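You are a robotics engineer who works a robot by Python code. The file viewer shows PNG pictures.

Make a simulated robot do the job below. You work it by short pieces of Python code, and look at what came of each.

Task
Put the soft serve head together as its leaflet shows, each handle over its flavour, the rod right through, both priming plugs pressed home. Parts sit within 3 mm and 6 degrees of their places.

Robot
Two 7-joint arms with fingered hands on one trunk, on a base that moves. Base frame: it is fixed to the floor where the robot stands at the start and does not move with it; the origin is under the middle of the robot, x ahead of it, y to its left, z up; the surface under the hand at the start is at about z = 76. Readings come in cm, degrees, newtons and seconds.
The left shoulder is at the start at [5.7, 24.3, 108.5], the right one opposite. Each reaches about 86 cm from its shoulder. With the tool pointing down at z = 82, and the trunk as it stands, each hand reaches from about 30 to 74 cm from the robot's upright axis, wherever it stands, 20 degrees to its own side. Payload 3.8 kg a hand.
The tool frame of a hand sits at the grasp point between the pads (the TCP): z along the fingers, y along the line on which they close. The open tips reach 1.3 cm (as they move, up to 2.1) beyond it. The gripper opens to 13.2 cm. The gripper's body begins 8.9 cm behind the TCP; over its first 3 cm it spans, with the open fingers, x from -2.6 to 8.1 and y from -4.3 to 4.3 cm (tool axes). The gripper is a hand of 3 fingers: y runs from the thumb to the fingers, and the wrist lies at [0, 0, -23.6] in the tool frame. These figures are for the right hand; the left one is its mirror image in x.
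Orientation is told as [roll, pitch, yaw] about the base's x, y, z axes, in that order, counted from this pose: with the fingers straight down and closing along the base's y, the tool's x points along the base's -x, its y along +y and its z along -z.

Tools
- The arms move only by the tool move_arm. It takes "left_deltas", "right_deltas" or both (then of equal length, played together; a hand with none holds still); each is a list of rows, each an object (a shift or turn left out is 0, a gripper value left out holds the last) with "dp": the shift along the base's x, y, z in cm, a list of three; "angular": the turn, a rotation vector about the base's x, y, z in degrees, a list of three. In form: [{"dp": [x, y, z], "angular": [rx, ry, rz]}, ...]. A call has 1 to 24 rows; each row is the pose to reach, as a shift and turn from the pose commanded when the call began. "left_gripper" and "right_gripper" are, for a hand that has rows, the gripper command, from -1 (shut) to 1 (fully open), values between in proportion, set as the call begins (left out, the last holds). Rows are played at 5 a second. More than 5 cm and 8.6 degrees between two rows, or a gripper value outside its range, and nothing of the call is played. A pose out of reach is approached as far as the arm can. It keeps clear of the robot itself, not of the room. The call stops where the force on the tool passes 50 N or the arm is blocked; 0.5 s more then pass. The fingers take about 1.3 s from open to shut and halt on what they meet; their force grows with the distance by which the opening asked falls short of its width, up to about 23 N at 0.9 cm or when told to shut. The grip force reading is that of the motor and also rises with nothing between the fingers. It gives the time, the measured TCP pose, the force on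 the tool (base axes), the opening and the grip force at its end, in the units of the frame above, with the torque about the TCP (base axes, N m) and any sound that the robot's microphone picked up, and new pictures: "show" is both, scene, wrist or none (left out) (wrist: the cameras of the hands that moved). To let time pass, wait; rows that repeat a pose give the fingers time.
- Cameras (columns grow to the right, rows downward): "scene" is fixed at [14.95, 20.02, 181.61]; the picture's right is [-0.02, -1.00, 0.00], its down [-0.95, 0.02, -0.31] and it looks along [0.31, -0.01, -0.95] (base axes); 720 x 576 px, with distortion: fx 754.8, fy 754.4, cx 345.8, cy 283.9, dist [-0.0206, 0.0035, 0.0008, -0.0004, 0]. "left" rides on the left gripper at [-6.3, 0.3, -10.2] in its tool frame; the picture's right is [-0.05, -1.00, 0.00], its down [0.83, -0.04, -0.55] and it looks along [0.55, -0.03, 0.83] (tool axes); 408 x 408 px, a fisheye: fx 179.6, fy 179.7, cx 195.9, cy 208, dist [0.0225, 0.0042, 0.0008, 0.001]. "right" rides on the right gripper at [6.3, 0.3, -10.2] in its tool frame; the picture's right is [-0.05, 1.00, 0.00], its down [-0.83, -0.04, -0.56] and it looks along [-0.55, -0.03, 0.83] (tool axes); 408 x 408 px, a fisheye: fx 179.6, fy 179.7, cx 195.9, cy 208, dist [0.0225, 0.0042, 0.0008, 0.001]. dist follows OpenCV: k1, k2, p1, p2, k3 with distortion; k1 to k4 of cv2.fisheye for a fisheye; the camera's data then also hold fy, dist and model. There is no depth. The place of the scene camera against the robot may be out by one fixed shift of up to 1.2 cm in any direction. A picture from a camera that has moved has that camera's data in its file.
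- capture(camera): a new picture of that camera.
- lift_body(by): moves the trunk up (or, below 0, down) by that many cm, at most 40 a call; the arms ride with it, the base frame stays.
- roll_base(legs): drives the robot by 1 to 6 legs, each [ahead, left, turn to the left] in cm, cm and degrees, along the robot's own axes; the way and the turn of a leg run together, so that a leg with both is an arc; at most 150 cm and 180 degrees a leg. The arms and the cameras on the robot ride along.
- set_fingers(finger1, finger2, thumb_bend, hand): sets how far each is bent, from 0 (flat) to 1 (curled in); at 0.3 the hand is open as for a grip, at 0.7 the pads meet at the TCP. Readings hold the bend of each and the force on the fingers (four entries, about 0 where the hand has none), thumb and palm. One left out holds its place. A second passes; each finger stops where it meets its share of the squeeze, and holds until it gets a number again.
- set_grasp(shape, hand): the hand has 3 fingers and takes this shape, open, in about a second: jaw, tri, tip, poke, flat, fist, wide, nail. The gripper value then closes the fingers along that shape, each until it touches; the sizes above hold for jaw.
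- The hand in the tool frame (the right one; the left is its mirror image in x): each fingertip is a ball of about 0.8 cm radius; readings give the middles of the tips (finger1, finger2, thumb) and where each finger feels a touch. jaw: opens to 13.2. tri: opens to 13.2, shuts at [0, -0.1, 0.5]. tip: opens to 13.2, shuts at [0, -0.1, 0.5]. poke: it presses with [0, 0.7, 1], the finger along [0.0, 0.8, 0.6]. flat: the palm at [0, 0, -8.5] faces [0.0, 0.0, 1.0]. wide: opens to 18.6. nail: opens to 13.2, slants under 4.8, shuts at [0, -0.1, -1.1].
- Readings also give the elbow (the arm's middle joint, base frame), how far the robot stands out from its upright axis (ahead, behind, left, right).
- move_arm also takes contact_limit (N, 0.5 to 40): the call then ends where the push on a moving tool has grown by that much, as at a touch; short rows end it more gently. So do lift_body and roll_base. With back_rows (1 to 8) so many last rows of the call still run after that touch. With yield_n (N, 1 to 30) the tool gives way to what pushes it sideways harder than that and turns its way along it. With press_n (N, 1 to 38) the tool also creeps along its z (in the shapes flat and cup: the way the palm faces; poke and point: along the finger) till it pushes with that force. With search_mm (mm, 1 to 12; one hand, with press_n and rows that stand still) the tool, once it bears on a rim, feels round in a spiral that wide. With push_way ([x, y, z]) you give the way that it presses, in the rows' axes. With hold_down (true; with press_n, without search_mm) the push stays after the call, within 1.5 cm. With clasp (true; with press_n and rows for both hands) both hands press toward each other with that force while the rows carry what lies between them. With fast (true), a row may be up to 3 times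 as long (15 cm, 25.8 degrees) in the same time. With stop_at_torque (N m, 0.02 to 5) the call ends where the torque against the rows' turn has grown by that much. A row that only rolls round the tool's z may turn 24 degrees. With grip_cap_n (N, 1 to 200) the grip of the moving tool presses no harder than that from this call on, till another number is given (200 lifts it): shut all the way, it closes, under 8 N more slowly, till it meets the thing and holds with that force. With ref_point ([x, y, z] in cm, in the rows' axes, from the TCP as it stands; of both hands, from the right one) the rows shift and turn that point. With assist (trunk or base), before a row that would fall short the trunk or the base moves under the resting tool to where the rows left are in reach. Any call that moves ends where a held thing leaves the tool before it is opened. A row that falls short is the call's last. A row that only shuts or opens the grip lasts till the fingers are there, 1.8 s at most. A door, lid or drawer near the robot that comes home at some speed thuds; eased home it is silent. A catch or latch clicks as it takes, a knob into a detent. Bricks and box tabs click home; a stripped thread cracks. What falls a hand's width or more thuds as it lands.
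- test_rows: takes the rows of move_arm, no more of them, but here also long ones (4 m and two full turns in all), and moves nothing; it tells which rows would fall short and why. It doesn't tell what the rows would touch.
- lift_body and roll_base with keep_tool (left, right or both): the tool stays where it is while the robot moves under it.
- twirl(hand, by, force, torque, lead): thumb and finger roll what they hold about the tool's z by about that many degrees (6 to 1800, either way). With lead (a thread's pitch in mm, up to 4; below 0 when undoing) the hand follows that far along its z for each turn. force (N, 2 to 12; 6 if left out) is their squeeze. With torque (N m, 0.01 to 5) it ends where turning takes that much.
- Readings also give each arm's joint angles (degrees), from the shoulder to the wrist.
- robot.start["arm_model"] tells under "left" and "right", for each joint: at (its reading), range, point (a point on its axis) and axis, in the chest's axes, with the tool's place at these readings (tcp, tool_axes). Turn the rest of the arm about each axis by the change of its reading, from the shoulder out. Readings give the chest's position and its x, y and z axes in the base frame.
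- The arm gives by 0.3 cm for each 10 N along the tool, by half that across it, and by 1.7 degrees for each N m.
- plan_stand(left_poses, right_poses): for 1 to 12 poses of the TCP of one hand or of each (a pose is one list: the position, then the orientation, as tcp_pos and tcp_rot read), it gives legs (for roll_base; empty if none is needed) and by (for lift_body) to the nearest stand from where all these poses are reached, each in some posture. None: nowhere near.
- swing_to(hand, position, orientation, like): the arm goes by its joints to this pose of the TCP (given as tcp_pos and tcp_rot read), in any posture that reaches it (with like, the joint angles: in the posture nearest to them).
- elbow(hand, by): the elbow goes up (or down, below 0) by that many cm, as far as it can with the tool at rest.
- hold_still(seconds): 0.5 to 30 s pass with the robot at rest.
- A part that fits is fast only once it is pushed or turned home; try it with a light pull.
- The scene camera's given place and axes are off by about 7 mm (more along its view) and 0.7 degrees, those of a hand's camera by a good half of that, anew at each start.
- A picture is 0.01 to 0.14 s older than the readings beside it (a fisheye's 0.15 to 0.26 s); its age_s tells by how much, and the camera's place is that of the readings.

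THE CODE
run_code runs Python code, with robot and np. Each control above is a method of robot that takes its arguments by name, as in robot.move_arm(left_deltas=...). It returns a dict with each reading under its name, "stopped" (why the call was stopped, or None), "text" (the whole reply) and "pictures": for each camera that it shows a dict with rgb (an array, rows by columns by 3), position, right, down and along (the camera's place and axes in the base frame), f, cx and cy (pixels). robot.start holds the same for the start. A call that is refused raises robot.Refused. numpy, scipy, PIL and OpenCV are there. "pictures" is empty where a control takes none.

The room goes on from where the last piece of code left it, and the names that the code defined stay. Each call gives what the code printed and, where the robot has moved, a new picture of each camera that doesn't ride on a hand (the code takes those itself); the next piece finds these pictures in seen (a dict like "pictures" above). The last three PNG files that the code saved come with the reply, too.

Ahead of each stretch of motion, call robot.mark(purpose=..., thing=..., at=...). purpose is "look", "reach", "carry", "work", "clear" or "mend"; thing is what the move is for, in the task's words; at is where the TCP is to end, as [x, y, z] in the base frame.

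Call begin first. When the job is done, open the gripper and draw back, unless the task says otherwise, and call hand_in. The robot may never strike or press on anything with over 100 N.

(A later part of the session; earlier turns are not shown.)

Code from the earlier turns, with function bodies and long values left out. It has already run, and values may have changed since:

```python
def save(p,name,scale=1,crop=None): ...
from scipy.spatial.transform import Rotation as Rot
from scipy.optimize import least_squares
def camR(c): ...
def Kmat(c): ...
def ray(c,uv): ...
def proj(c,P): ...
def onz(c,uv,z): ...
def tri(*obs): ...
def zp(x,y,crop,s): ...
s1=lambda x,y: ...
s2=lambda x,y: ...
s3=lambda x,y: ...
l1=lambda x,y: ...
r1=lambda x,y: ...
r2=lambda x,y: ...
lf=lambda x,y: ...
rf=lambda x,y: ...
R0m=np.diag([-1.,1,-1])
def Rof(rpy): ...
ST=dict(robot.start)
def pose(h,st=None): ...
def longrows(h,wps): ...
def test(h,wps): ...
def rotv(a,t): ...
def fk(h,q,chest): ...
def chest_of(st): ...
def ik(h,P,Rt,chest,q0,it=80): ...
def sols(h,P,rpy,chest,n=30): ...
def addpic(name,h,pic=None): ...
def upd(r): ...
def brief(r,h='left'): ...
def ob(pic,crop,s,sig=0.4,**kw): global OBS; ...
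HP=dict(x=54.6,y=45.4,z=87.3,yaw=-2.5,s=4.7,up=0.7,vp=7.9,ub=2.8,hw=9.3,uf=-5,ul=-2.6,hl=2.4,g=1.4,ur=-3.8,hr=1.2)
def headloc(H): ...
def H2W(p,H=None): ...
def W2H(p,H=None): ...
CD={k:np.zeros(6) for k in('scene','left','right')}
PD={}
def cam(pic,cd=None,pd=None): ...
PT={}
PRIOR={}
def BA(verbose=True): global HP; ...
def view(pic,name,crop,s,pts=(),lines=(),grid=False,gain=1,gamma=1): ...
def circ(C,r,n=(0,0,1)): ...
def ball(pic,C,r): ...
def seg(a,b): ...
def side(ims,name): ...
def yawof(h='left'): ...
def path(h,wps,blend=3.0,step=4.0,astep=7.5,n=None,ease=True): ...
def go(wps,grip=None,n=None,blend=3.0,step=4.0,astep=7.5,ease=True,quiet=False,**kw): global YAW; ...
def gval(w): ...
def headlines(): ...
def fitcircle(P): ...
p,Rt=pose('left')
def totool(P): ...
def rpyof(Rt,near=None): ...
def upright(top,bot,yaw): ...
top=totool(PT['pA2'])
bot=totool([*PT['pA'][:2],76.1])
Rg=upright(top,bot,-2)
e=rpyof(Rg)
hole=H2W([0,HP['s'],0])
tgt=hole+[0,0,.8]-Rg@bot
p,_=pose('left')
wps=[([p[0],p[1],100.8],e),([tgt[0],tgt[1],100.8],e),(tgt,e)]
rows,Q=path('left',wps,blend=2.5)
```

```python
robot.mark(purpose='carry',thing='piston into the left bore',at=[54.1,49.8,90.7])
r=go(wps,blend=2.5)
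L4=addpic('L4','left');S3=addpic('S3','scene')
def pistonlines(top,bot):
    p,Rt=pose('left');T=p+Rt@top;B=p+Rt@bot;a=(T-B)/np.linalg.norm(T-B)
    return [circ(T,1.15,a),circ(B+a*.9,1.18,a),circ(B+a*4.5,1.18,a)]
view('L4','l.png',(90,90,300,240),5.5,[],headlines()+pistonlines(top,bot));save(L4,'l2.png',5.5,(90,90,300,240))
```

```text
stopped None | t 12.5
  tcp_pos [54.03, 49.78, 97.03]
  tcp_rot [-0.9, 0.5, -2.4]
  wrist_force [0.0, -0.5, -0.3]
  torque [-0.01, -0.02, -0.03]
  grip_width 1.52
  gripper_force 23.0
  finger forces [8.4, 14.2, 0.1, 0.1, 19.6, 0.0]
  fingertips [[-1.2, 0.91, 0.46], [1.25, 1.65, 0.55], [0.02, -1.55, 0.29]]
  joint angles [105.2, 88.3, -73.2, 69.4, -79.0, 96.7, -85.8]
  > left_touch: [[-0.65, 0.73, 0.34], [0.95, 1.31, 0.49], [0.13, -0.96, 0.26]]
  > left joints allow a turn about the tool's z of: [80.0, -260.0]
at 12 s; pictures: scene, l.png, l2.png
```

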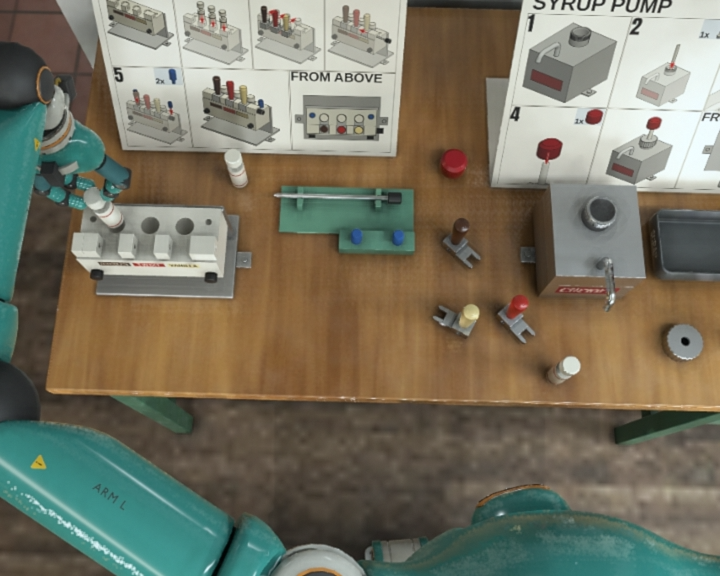

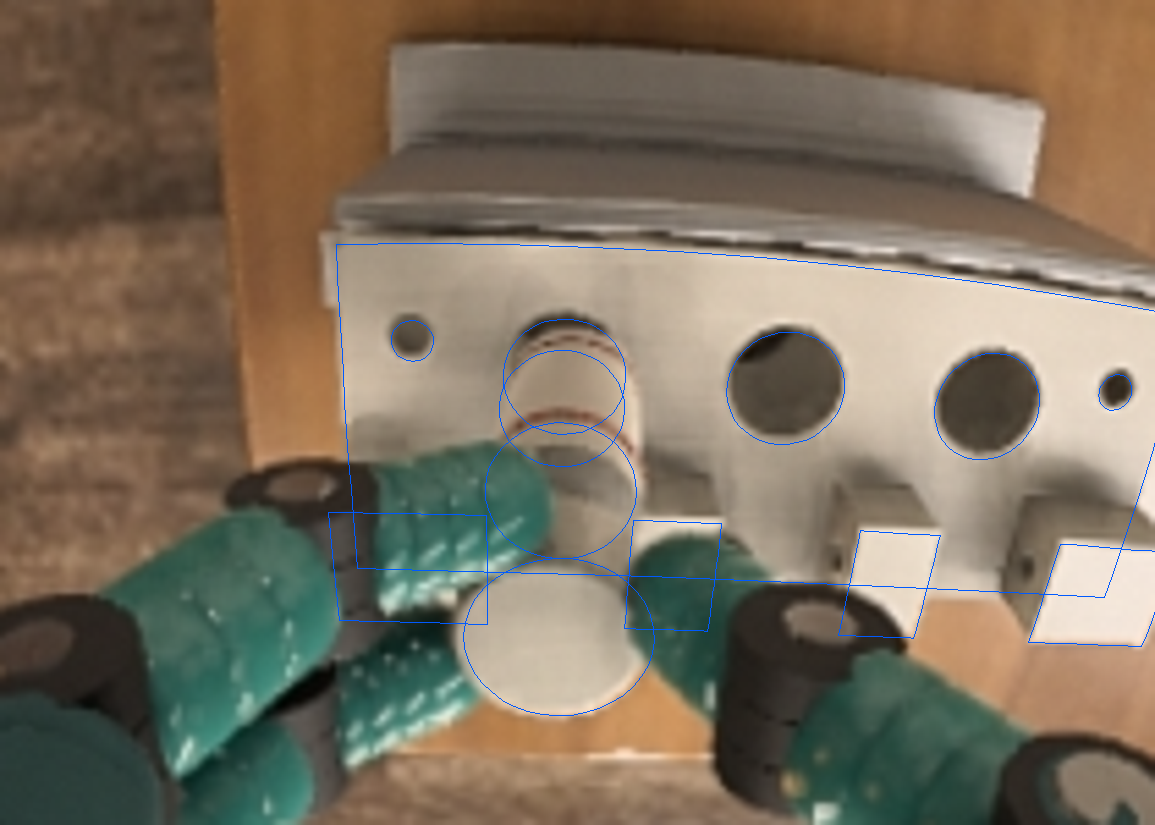

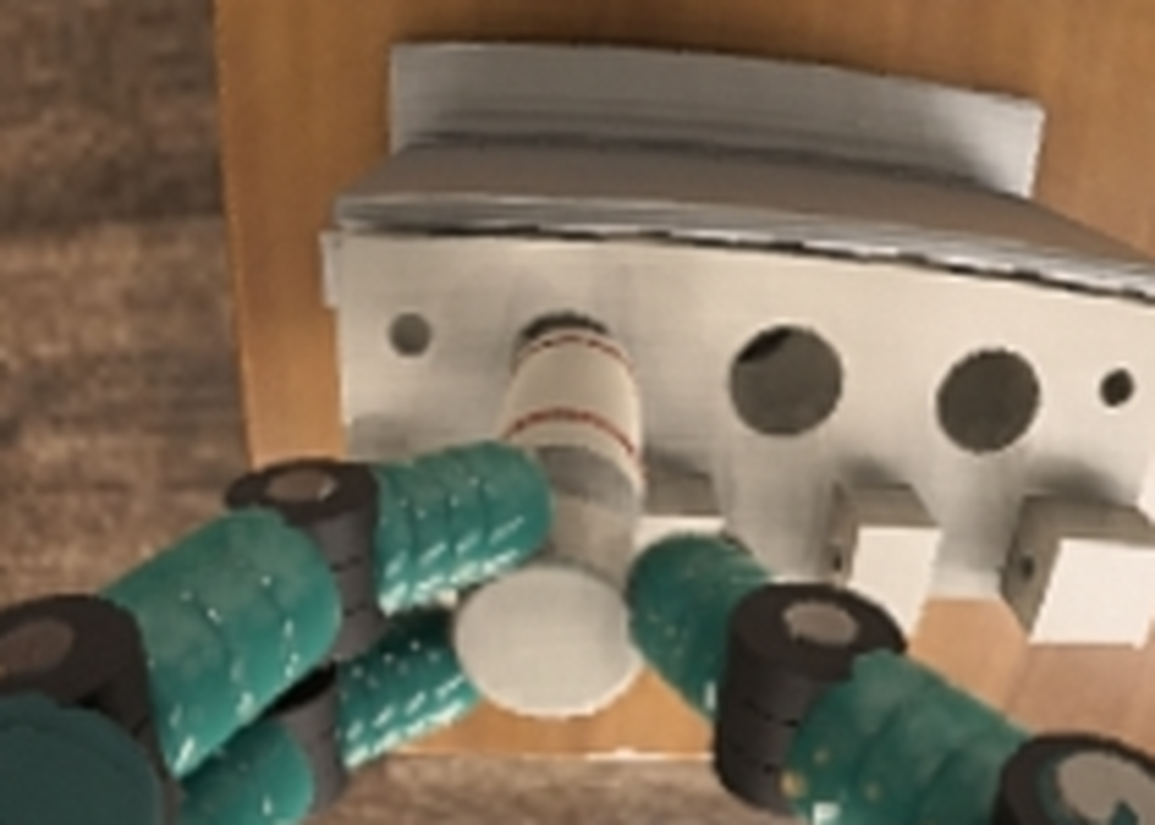

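```python
ob('L4',(90,90),5.5,pl=(409,334),h2=(786,380),h3=(989,400),pr=(1117,387),l3BL=(1060,538),l3FL=(1031,641),l2BL=(859,526),l2BR=(938,530),r3L=(1027,567))
BA();print(PD['L4'])
side([view('L4',None,(170,138,215,225),12,gamma=1.2),view('S3',None,(78,180,130,240),12)],'l.png')
```

```text
{'x': (np.float64(53.64), np.float64(0.08)), 'y': (np.float64(45.31), np.float64(0.07)), 'z': (np.float64(87.79), np.float64(0.22)), 'yaw': (np.float64(-2.11), np.float64(0.13)), 's': (np.float64(4.6), np.float64(0.01)), 'up': (np.float64(0.72), np.float64(0.02)), 'vp': (np.float64(7.71), np.float64(0.02)), 'ub': (np.float64(2.74), np.float64(0.03)), 'hw': (np.float64(9.17), np.float64(0.02)), 'uf': (np.float64(-4.67), np.float64(0.02)), 'ul': (np.float64(-2.13), np.float64(0.02)), 'hl': (np.float64(2.18), np.float64(0.02)), 'g': (np.float64(1.43), np.float64(0.0)), 'ur': (np.float64(-3.4), np.float64(0.02)), 'hr': (np.float64(1.1), np.float64(0.02))}
{'scene': array([-0.05, -0.33,  0.5 , -0.46,  0.06, -0.57]), 'left': array([ 0.21,  0.17,  0.12, -0.43, -0.28,  0.1 ]), 'right': array([ 0.49, -0.46, -0.24,  0.08,  0.19,  0.05])} [0.07 0.14 0.18 0.11 0.09 0.12]
rms 0.370540754928928 [('L0', 'l0FR', [-1.4, -0.9]), ('L1', 'l0FR', [-0.2, -1.5]), ('L1', 'l1FR', [-1.1, -0.2]), ('L3', 'b1FR', [1.5, -0.2]), ('R0', 'pA', [0.4, 1.1]), ('S2', 'pA2', [1.1, -0.0])]
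{'pA': [43.17, 43.86, 84.6], 'tabc': [33.7, 61.64, 75.6], 'trayBL': [64.42, 28.89, 76.6], 'trayFL': [56.98, 29.11, 76.59], 'rodtip': [62.02, 29.79, 78.63], 'plateFR': [46.91, 35.66, 76.46], 'plug1': [55.18, 17.7, 80.28], 'plug2': [54.96, 11.67, 80.17], 'knob': [61.44, 11.93, 78.51], 'pC': [34.84, -10.08, 84.22], 'brown': [54.93, 3.14, 83.71], 'red': [43.58, -4.15, 83.96], 'yel': [42.32, 2.6, 83.93], 'pA2': [43.06, 43.69, 84.56]}
[ 0.01  0.03  0.02 -0.06  0.    0.  ]
at 12 s; pictures: l.png
```

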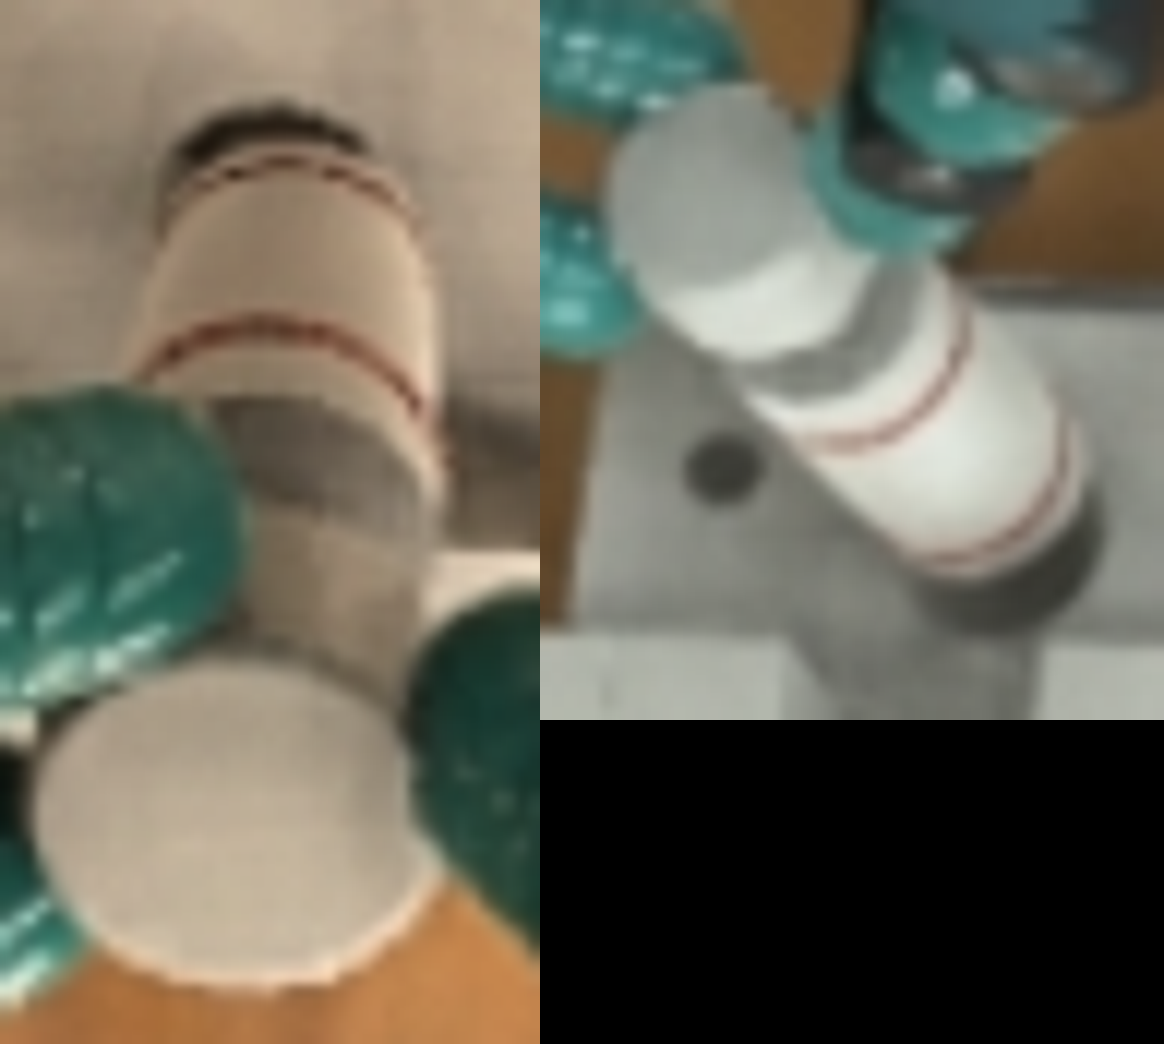

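```python
def cres(c,C,n,r,uvs):
    # signed pixel distance of picks from projected circle
    n=n/np.linalg.norm(n);a=np.cross(n,[.3,.8,.1]);a/=np.linalg.norm(a);b=np.cross(n,a);t=np.linspace(0,2*np.pi,361)[:-1,None]
    q=proj(c,C+r*(a*np.cos(t)+b*np.sin(t)));out=[]
    for uv in uvs:
        i=np.argmin(((q-uv)**2).sum(1));tg=q[(i+1)%360]-q[i-1];tg/=np.linalg.norm(tg);d=uv-q[i];out.append(tg[0]*d[1]-tg[1]*d[0])
    return np.array(out)
def pk(crop,s,pts,off=0): return [zp(x-off,y,crop,s) for x,y in pts]
def fitpiston(data,T0,geo=None,prior=None):
    # data: list of (pic, part, uvs); part in top, r2 (upper ring), r1 (lower ring)
    def res(x):
        T=x[:3];a=np.array([x[3],x[4],-1.]);a/=np.linalg.norm(a);d2,d1,rr_,rt=x[5:9];o=[]
        for pic,part,uv in data:
            d,r_={'top':(0,rt),'r2':(d2,rr_),'r1':(d1,rr_)}[part];o.append(cres(cam(pic),T+a*d,a,r_,uv)/.3)
        g,sg=geo if geo else([4.1,7.7,1.18,1.15],[.5,.5,.05,.05])
        o.append((x[5:9]-g)/sg)
        if prior is not None: o.append((T-prior[0])/prior[1])
        return np.concatenate(o)
    r=least_squares(res,np.r_[T0,0,0,4.1,7.7,1.18,1.15],diff_step=None,x_scale=[1,1,1,.1,.1,1,1,1,1]);x=r.x
    a=np.array([x[3],x[4],-1.]);a/=np.linalg.norm(a)
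    print('top',x[:3],'tilt',np.degrees(x[3:5]),'geo',x[5:],'rms px',.3*np.sqrt(np.mean(r.fun**2)),'sd',np.sqrt(np.diag(np.linalg.inv(r.jac.T@r.jac))))
    return x[:3],a,x[5:]
cL,cS=(170,138),(78,180)
data=[('L4','r1',pk(cL,12,[(190,195),(230,170),(285,160),(340,172),(385,197)])),
('L4','r2',pk(cL,12,[(148,373),(178,347),(220,329),(270,325),(320,335),(370,362),(410,400)])),
('L4','top',pk(cL,12,[(35,810),(60,738),(150,675),(240,658),(340,680),(400,722),(410,920),(340,970),(250,988),(150,968),(80,920)])),
('S3','r1',pk(cS,12,[(910,555),(955,565),(1000,549),(1040,515),(1062,470),(1063,435)],540)),
('S3','r2',pk(cS,12,[(812,442),(850,446),(895,430),(935,395),(960,350),(965,315)],540)),
('S3','top',pk(cS,12,[(610,200),(630,140),(680,97),(740,84),(790,112),(805,225),(760,270),(690,290),(635,265)],540))]
p,Rt=pose('left');T,a,geo=fitpiston(data,p+Rt@top)
B=T+a*8.5;print('bottom',B,'in head',W2H(B),'top in head',W2H(T),'tool',totool(T),totool(B),fitcircle(ST['left_touch']))
```

```text
top [53.69 50.01 97.43] tilt [ 1.82 -1.62] geo [4.16 7.71 1.19 1.11] rms px 0.20314868678732081 sd [0.01 0.01 0.02 0.   0.   0.07 0.08 0.03 0.01]
bottom [53.96 49.77 88.93] in head [0.16 4.47 1.15] top in head [-0.12  4.7   9.64] tool [ 0.35  0.21 -0.4 ] [-0.01  0.12  8.1 ] (array([0.44, 0.21]), np.float64(1.2111185889230782))
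at 12 s; pictures: none, as the robot has not moved
```

```python
top,bot=totool(T),totool(B)
Rg=upright(top,bot,-2);e=rpyof(Rg);hole=H2W([0,HP['s'],0]);tg=lambda h:hole+[0,0,h]-Rg@bot;print(e,tg(.5))
r=go([(tg(.5),e),(tg(-5.9),e)],blend=.2,step=.8,astep=1.5,contact_limit=6)
p,Rt=pose('left');print('bottom in head',W2H(p+Rt@bot),W2H(p+Rt@top))
L5=addpic('L5','left');save(L5,'l.png',2.5)
```

```text
[ 0.64  2.39 -1.99] [54.14 49.7  96.37]
stopped stopped in row 12 (left hand): the force on the tool changed by as much as was asked; the commanded pose now lies on the row's line, as far along as the tool got | t 16.1
  tcp_pos [54.27, 49.62, 90.55]
  tcp_rot [0.4, 2.5, -1.9]
  wrist_force [0.0, -0.6, 0.5]
  torque [0.01, -0.02, 0.01]
  grip_width 1.47
  gripper_force 23.1
  finger forces [9.0, 16.1, 0.0, 0.0, 20.8, 0.0]
  fingertips [[-1.2, 0.91, 0.46], [1.25, 1.65, 0.55], [0.02, -1.55, 0.29]]
  joint angles [98.7, 86.2, -74.4, 70.5, -80.0, 90.5, -84.5]
  > left_touch: [[-0.74, 0.69, 0.48], [0.9, 1.17, 0.5], [0.11, -0.95, 0.3]]
  > left joints allow a turn about the tool's z of: [80.0, -250.0]
  > stopped in row 12 (left hand): the force on the tool changed by as much as was asked; the commanded pose now lies on the row's line, as far along as the tool got
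bottom in head [ 0.12  4.5  -5.32] [0.14 4.53 3.18]
at 16 s; pictures: scene, l.png
```

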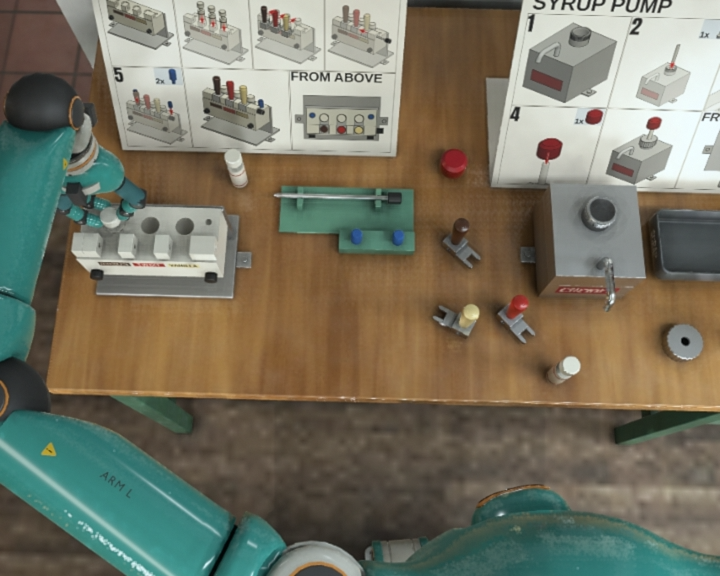

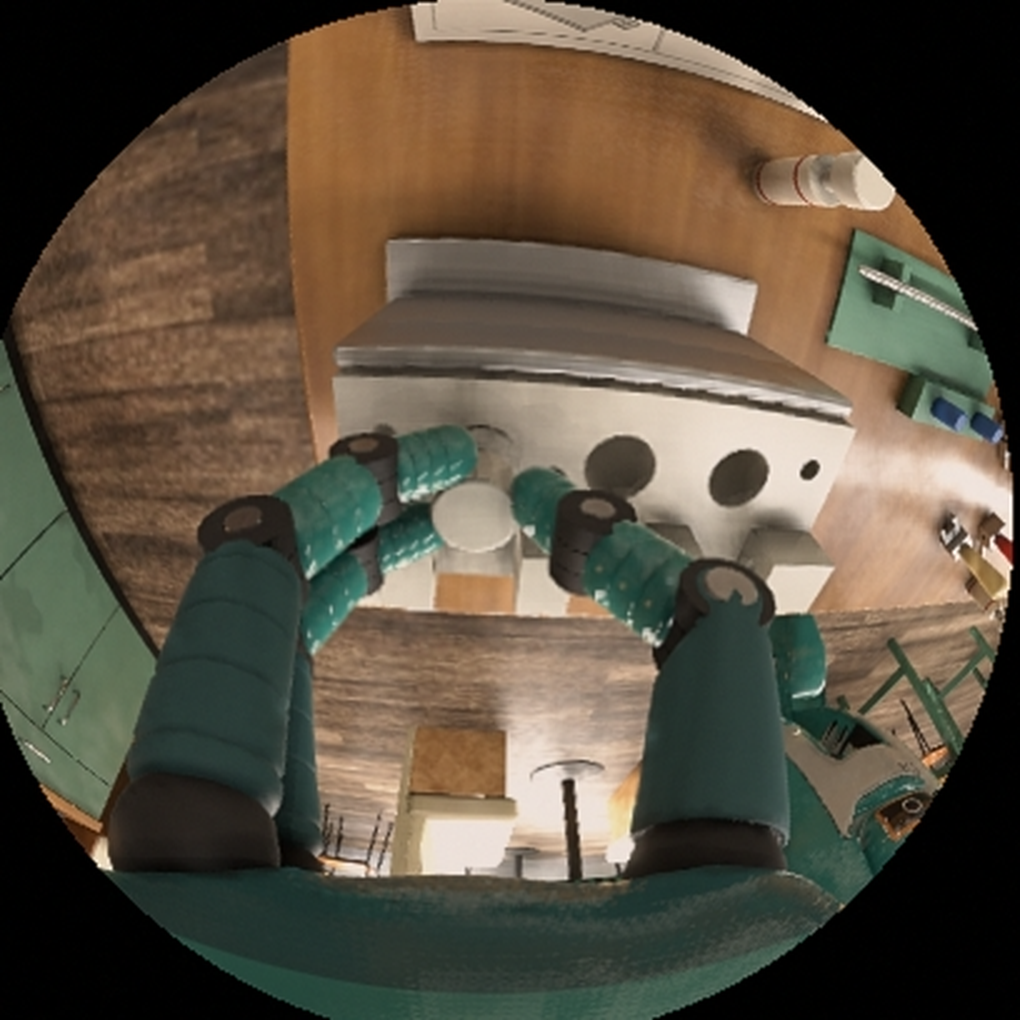

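```python
S4=addpic('S4','scene')
side([view('L5',None,(295,50,365,95),11),view('S1',None,(215,140,255,195),10)],'l.png')
view('L5','l2.png',(120,80,400,260),4.3)
```

```text
at 16 s; pictures: l.png, l2.png
```

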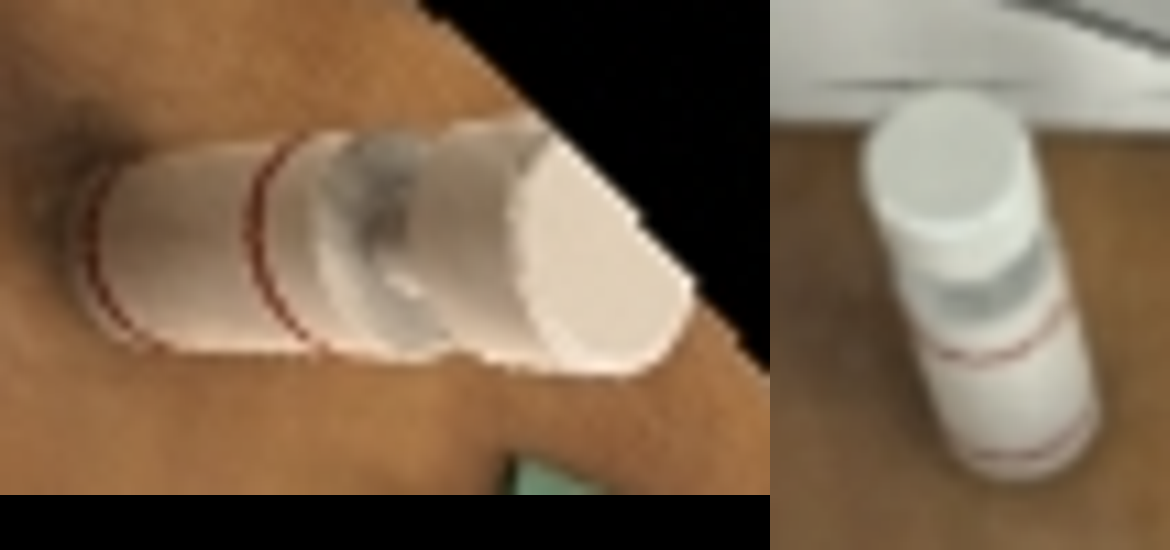

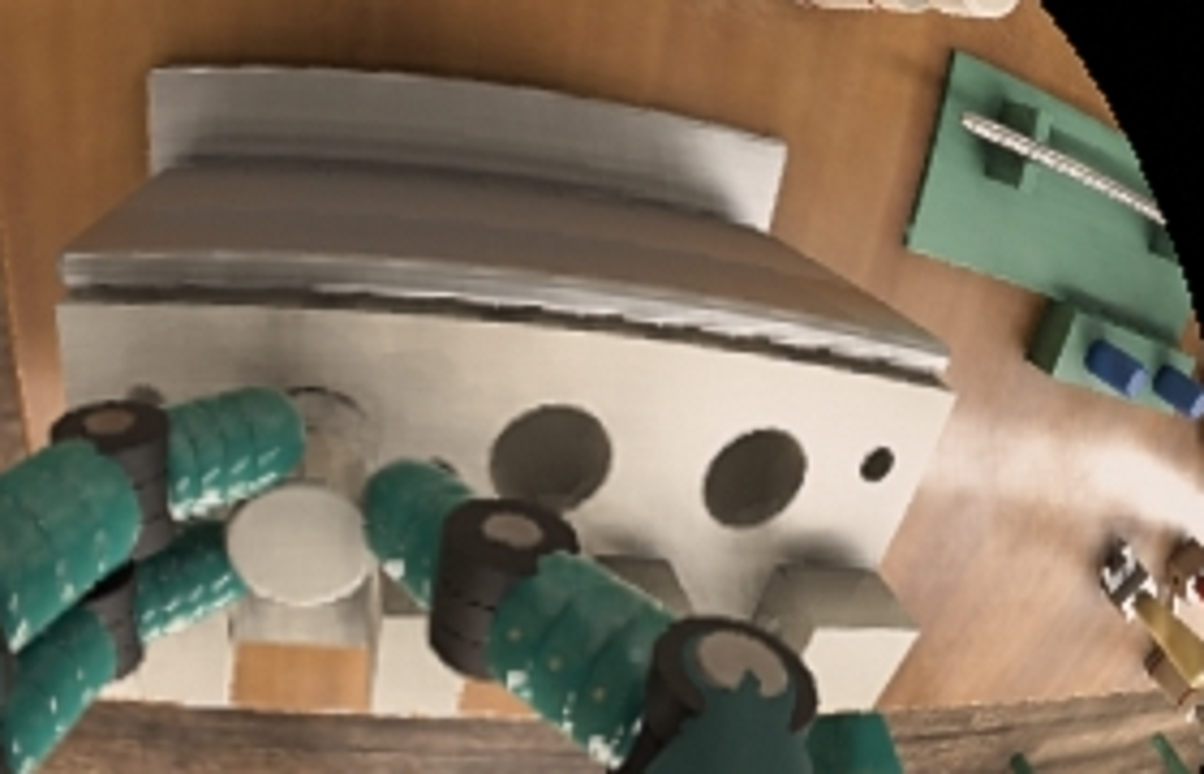

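```python
ob('L5',(120,80),4.3,h2=(550,459),h3=(755,477),pr=(877,464),TBL=(55,305),TBR=(954,393),l3BL=(814,628),l3BR=(919,631),trayBL=(955,50),trayFL=(907,246),rodtip=(961,119),plateBR=(786,143))
ob('L5',(120,80),4.3,.8,plug1=(1136,381))
ob('L4',(90,90),5.5,plateBR=(1044,107));ob('S0',(60,135),5,plateBR=(895,401))
BA(False);print({k:round(float(v),2) for k,v in HP.items()},CD['left'],PD['L5'])
cL,cS=(295,50),(215,140)
data=[('L5','r1',pk(cL,11,[(110,175),(93,220),(92,260),(105,300),(135,330)])),
('L5','r2',pk(cL,11,[(295,145),(265,180),(253,230),(263,280),(295,325)])),
('L5','top',pk(cL,11,[(550,138),(520,180),(512,230),(525,300),(560,355),(620,374),(665,355),(690,305)])),
('S1','r1',pk(cS,10,[(965,448),(1005,460),(1050,450),(1085,422)],770)),
('S1','r2',pk(cS,10,[(925,345),(970,358),(1020,347),(1060,315)],770)),
('S1','top',pk(cS,10,[(865,165),(890,110),(950,88),(1005,112),(1018,165),(995,210),(940,228),(885,210)],770))]
TB,aB,g_=fitpiston(data,np.array([66,35.5,84.5]),([4.16,7.71,1.19,1.13],[.1,.1,.03,.03]))
print(TB+aB*4)
```

```text
{'x': 53.69, 'y': 45.32, 'z': 87.72, 'yaw': -2.09, 's': 4.61, 'up': 0.71, 'vp': 7.72, 'ub': 2.71, 'hw': 9.19, 'uf': -4.69, 'ul': -2.15, 'hl': 2.18, 'g': 1.43, 'ur': -3.42, 'hr': 1.11} [ 0.23  0.14  0.17 -0.37 -0.29  0.05] [ 0.02 -0.01  0.07 -0.03 -0.04 -0.01]
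top [65.47 35.25 84.66] tilt [ 0.78 -0.72] geo [4.09 7.64 1.2  1.13] rms px 0.19871126816144352 sd [0.02 0.02 0.02 0.   0.   0.05 0.06 0.02 0.01]
[65.53 35.2  80.66]
at 16 s; pictures: none, as the robot has not moved
```

```python
def hold(grip,**kw):
    r=upd(robot.move_arm(left_deltas=[{'dp':[0,0,0]}],left_gripper=grip,**kw));return r
p,_=pose('left')
robot.mark(purpose='clear',thing='piston in the left bore',at=[float(p[0]),float(p[1]),94.5])
hold(gval(5.0))
robot.mark(purpose='reach',thing='piston (behind the head)',at=[65.5,35.1,84.3])
r=go([([p[0],p[1],95],ST['left_tcp_rot']),([65.5,35.1,95],-2),([65.5,35.1,87.3],-2)],blend=4)
L6=addpic('L6','left');S5=addpic('S5','scene')
view('L6','l.png',(110,110,280,240),7,[],[circ(TB,1.13),circ(TB+aB*4.1,1.19),circ(TB+aB*7.65,1.19)]);save(L6,'l2.png',2.5)
```

```text
stopped None | t 19.7
  tcp_pos [65.5, 35.11, 87.31]
  tcp_rot [0.1, 0.0, -1.9]
  wrist_force [-0.3, -0.6, 0.3]
  torque [0.02, 0.04, 0.01]
  grip_width 5.0
  gripper_force 0.1
  finger forces [0.0, 0.1, 0.1, 0.1, 0.0, 0.1]
  fingertips [[-1.16, 3.27, 0.56], [1.17, 3.33, 0.43], [0.08, -3.46, 0.4]]
  joint angles [103.7, 58.8, -73.3, 50.6, -87.0, 89.3, -77.1]
  > left joints allow a turn about the tool's z of: [90.0, -250.0]
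at 20 s; pictures: scene, l.png, l2.png
```

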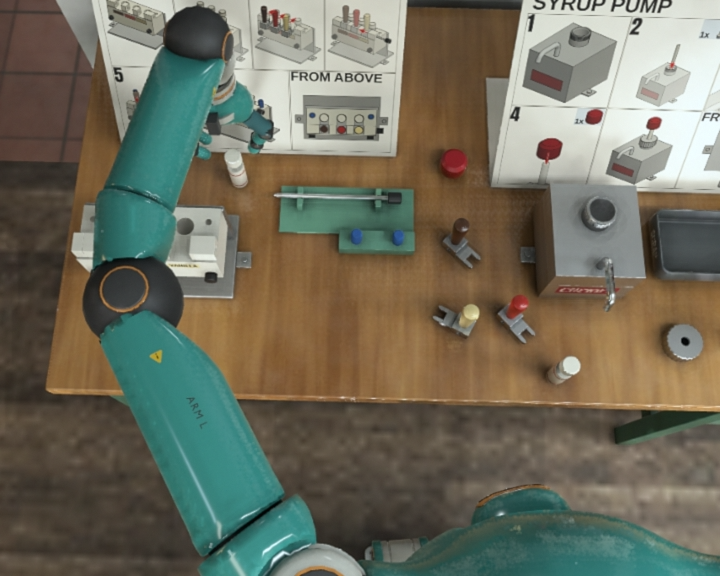

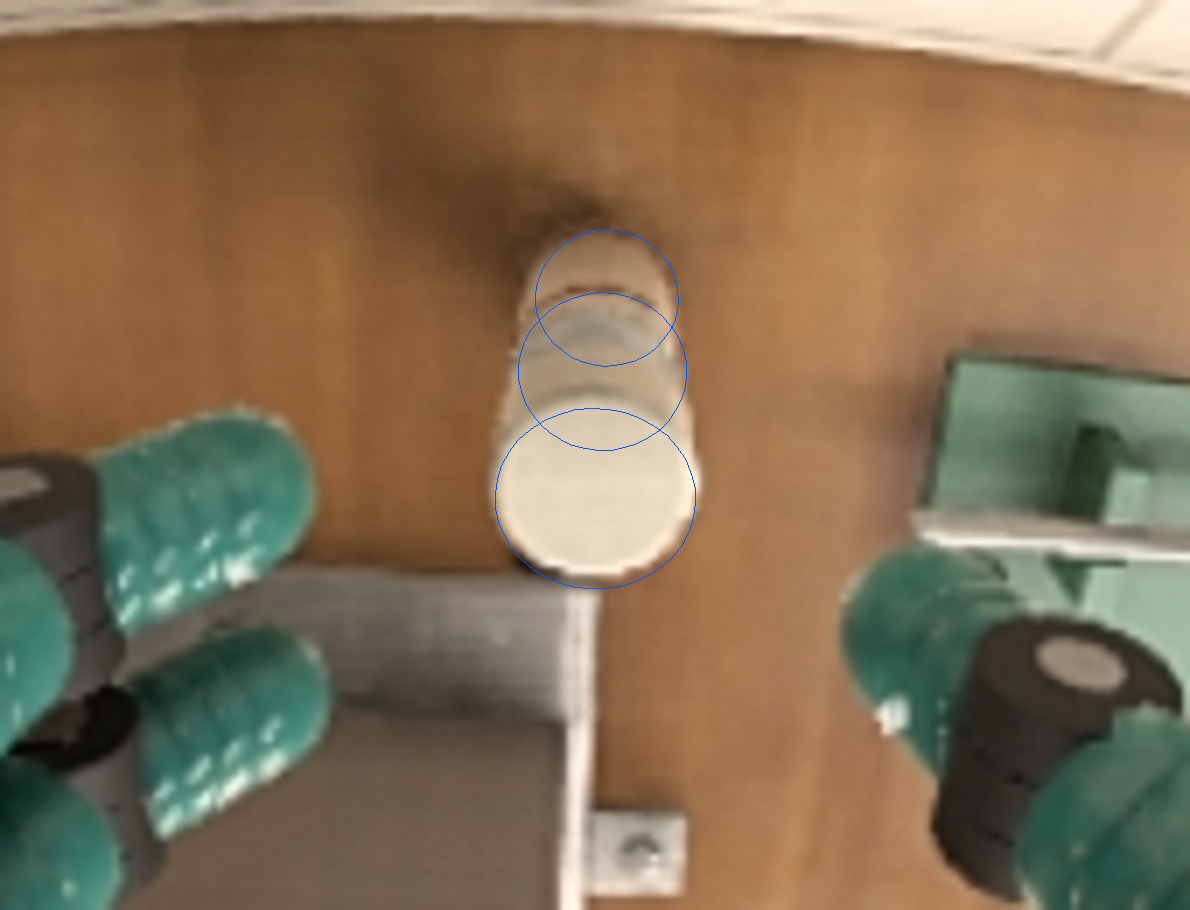

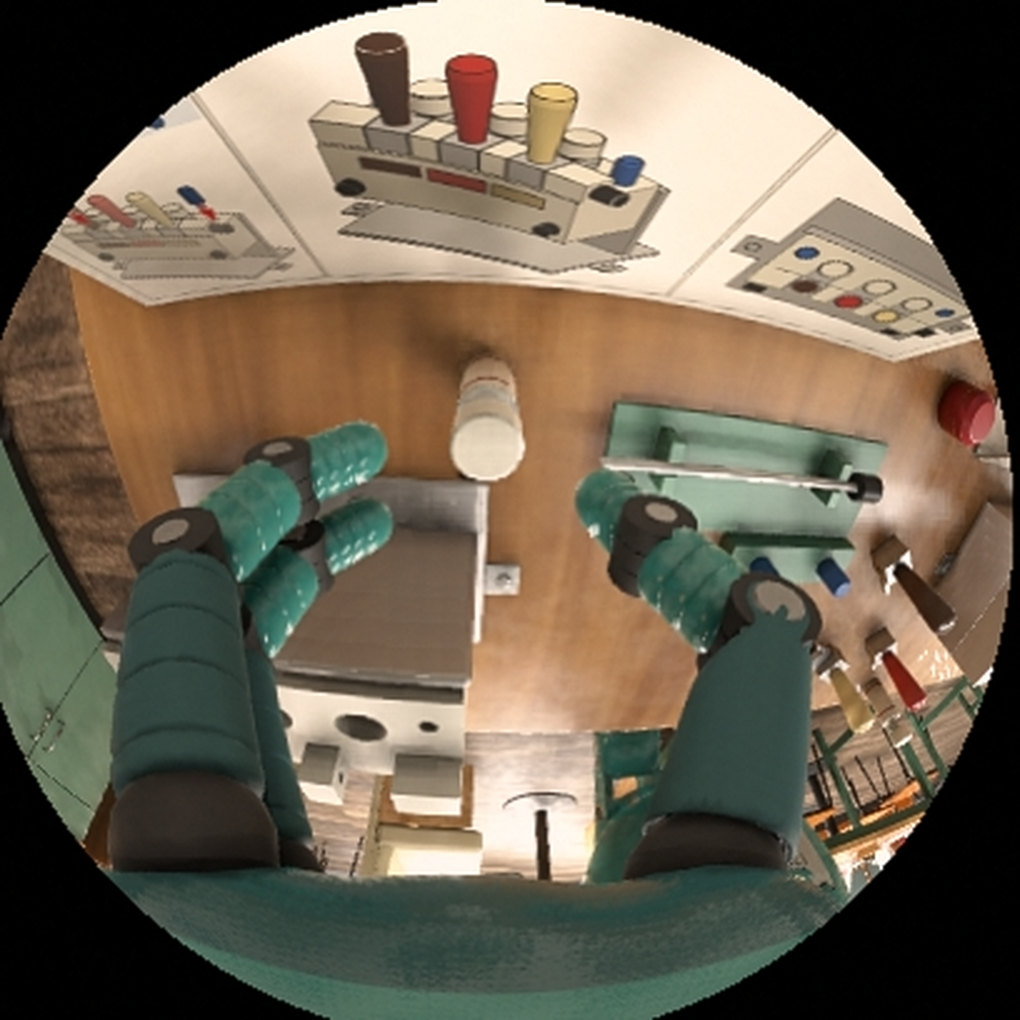

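```python
view('L6','l.png',(230,145,400,260),7);view('L6','l2.png',(100,250,230,340),8);view('L6','l3.png',(115,5,280,115),7)
```

```text
at 20 s; pictures: l.png, l2.png, l3.png
```

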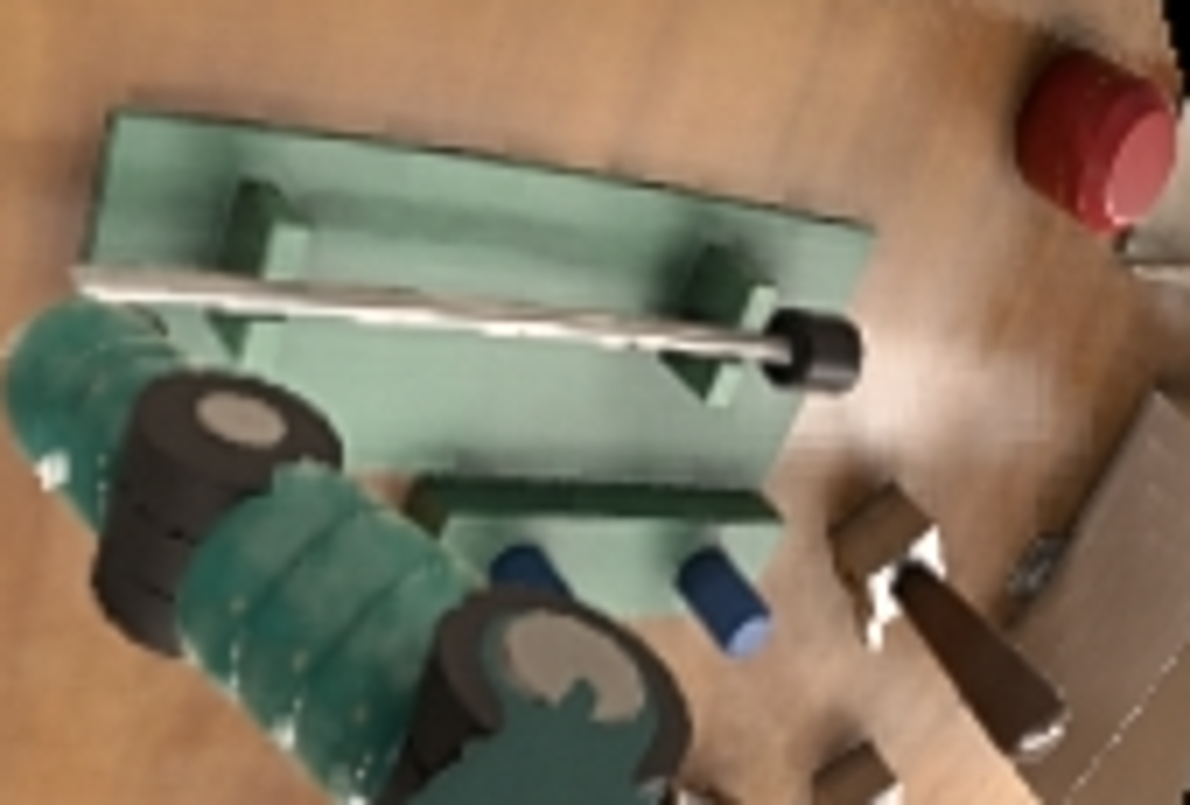

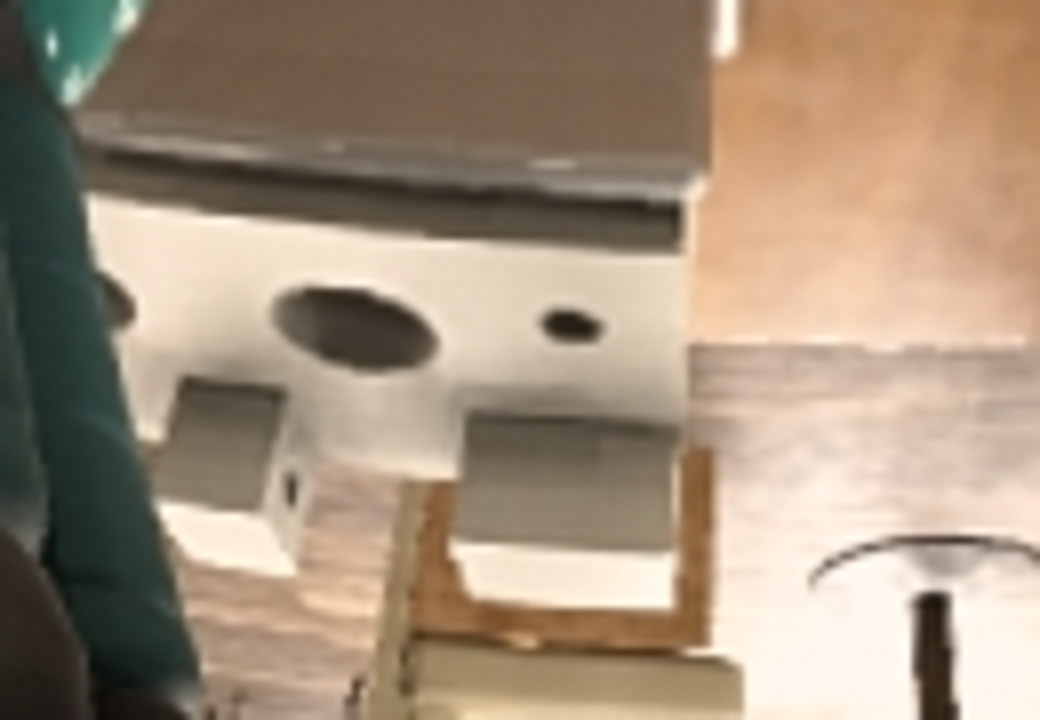

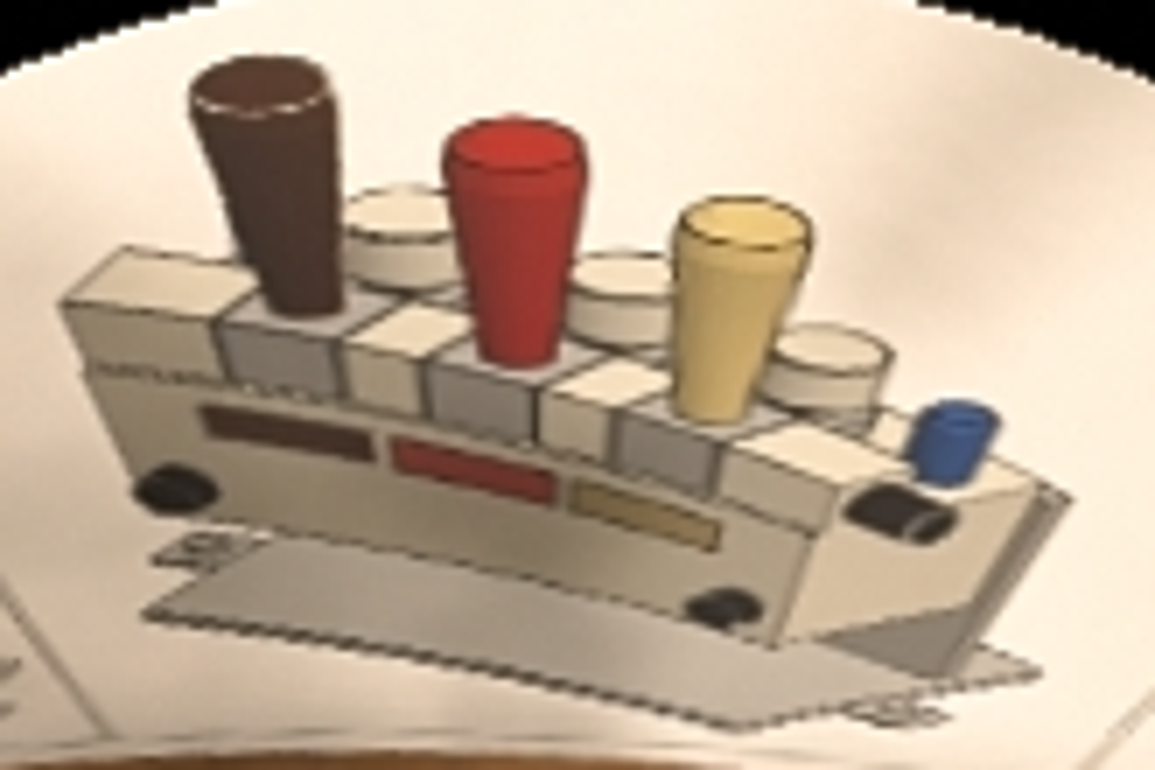

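```python
ob('L6',(100,250),8,h3=(355,329),pr=(572,326),l3BL=(448,537),l3BR=(674,552),l3FR=(674,609),l3FL=(472,601),l2BR=(265,513),l2FR=(296,574),r2R=(291,490))
ob('L6',(230,145),7,trayBL=(117,116),trayBR=(876,231),rodtip=(73,276),plug2=(750,636),knob=(812,351))
ob('S0',(265,140),5,trayBR=(744,246))
ob('L6',(110,110),7,pB=(594,486),plateBR=(598,583));ob('S1',(215,140),10,pB=(942-770,158));ob('L5',(295,50),11,.8,pB=(603,250))
BA();print(PD['L6'])
```

```text
{'x': (np.float64(53.68), np.float64(0.07)), 'y': (np.float64(45.34), np.float64(0.07)), 'z': (np.float64(87.73), np.float64(0.2)), 'yaw': (np.float64(-1.98), np.float64(0.09)), 's': (np.float64(4.61), np.float64(0.01)), 'up': (np.float64(0.71), np.float64(0.02)), 'vp': (np.float64(7.73), np.float64(0.02)), 'ub': (np.float64(2.71), np.float64(0.02)), 'hw': (np.float64(9.19), np.float64(0.02)), 'uf': (np.float64(-4.69), np.float64(0.02)), 'ul': (np.float64(-2.15), np.float64(0.02)), 'hl': (np.float64(2.19), np.float64(0.02)), 'g': (np.float64(1.43), np.float64(0.0)), 'ur': (np.float64(-3.42), np.float64(0.02)), 'hr': (np.float64(1.12), np.float64(0.02))}
{'scene': array([ 0.04, -0.36,  0.45, -0.46,  0.02, -0.63]), 'left': array([ 0.22,  0.14,  0.13, -0.49, -0.25, -0.06]), 'right': array([ 0.47, -0.42, -0.22,  0.09,  0.19,  0.01])} [0.07 0.13 0.17 0.09 0.07 0.08]
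rms 0.3686502560093749 [('L0', 'l0FR', [-1.4, -0.9]), ('L0', 'plug2', [1.1, 0.1]), ('L1', 'l0FR', [-0.2, -1.5]), ('L1', 'l1FR', [-1.1, -0.2]), ('L1', 'plug2', [1.2, 0.1]), ('L3', 'b1FR', [1.6, -0.3]), ('R0', 'pA', [0.5, 1.1]), ('S2', 'pA2', [1.1, 0.0])]
{'pA': [43.18, 43.86, 84.56], 'tabc': [33.67, 61.63, 75.6], 'trayBL': [64.51, 28.9, 76.5], 'trayFL': [57.11, 29.09, 76.41], 'rodtip': [62.15, 29.78, 78.43], 'plateFR': [46.94, 35.66, 76.39], 'plug1': [55.21, 17.69, 80.29], 'plug2': [54.93, 11.68, 80.33], 'knob': [61.53, 11.92, 78.38], 'pC': [34.89, -10.12, 84.22], 'brown': [54.98, 3.12, 83.69], 'red': [43.63, -4.18, 83.96], 'yel': [42.36, 2.57, 83.93], 'pA2': [43.07, 43.69, 84.52], 'plateBR': [59.74, 35.2, 76.55], 'trayBR': [63.84, 8.8, 76.33], 'pB': [65.53, 35.26, 84.56]}
[ 0.01  0.04 -0.03 -0.07  0.04 -0.05]
at 20 s; pictures: none, as the robot has not moved
```

```python
r=go([([65.53,35.13,84.25],-2)],step=2.5,quiet=True)
r=hold(-1);brief(r);print(fitcircle(ST['left_touch']))
L7=addpic('L7','left');pB=PT['pB']
view('L7','l.png',(150,140,240,230),9,[],[circ(pB,1.13),circ(pB-[0,0,4.1],1.19),circ(pB-[0,0,7.65],1.19)])
```

```text
stopped None | t 23.0
  tcp_pos [65.6, 35.2, 84.25]
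  tcp_rot [0.1, 0.0, -1.9]
  wrist_force [0.1, 0.4, 0.4]
  torque [-0.02, 0.0, 0.02]
  grip_width 1.68
  gripper_force 23.4
  finger forces [9.7, 11.4, 0.1, 0.0, 19.7, 0.1]
  fingertips [[-1.27, 1.5, 0.43], [1.19, 1.49, 0.49], [0.0, -1.51, 0.37]]
  joint angles [100.9, 57.8, -73.5, 50.3, -87.5, 86.2, -77.2]
  > left_mean force: [-0.03, 0.09, -0.04]
  > left_touch: [[-0.65, 1.16, 0.37], [0.76, 1.15, 0.47], [-0.16, -0.96, 0.29]]
  > right_mean force: [-0.09, -0.04, -0.03]
  > left joints allow a turn about the tool's z of: [90.0, -250.0]
(array([0.05, 0.2 ]), np.float64(1.183235224364082))
at 23 s; pictures: scene, l.png
```

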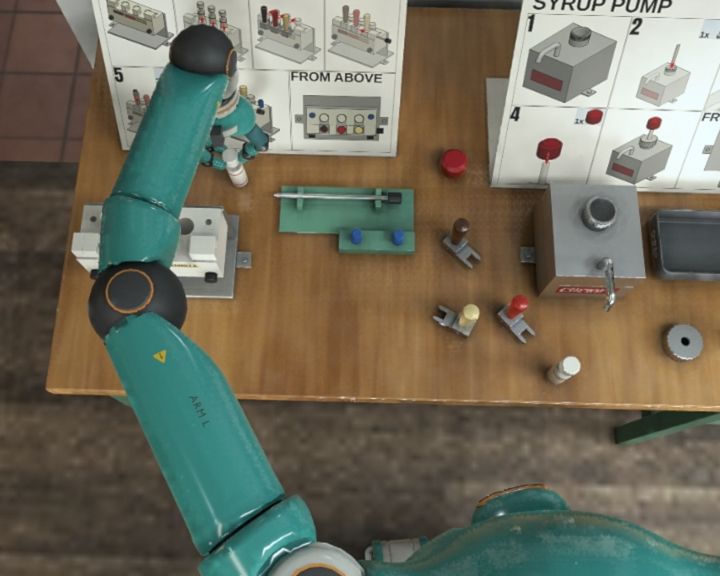

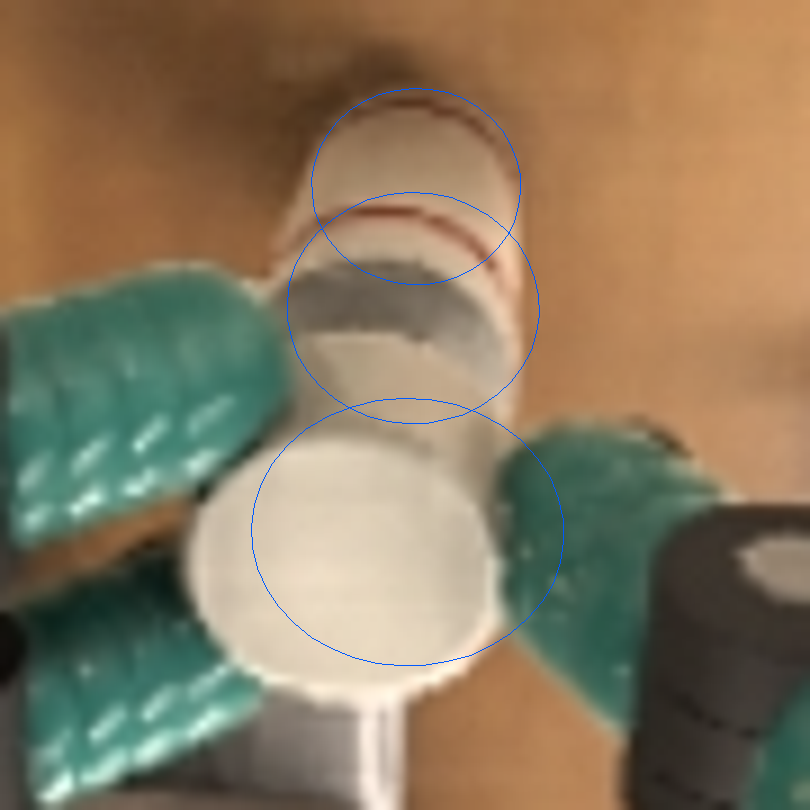

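```python
L7=addpic('L7','left');S6=addpic('S6','scene')
ln=[circ(pB,1.13),circ(pB-[0,0,4.1],1.19),circ(pB-[0,0,7.65],1.19)]
p,Rt=pose('left');tips=[p+Rt@np.array(t) for t in ST['left_fingertips']]
side([view('L7',None,(160,140,220,230),11,tips,[ball('L7',t,.8) for t in tips]),view('S6',None,(215,140,255,195),12,[],ln)],'l.png')
```

```text
at 23 s; pictures: l.png
```

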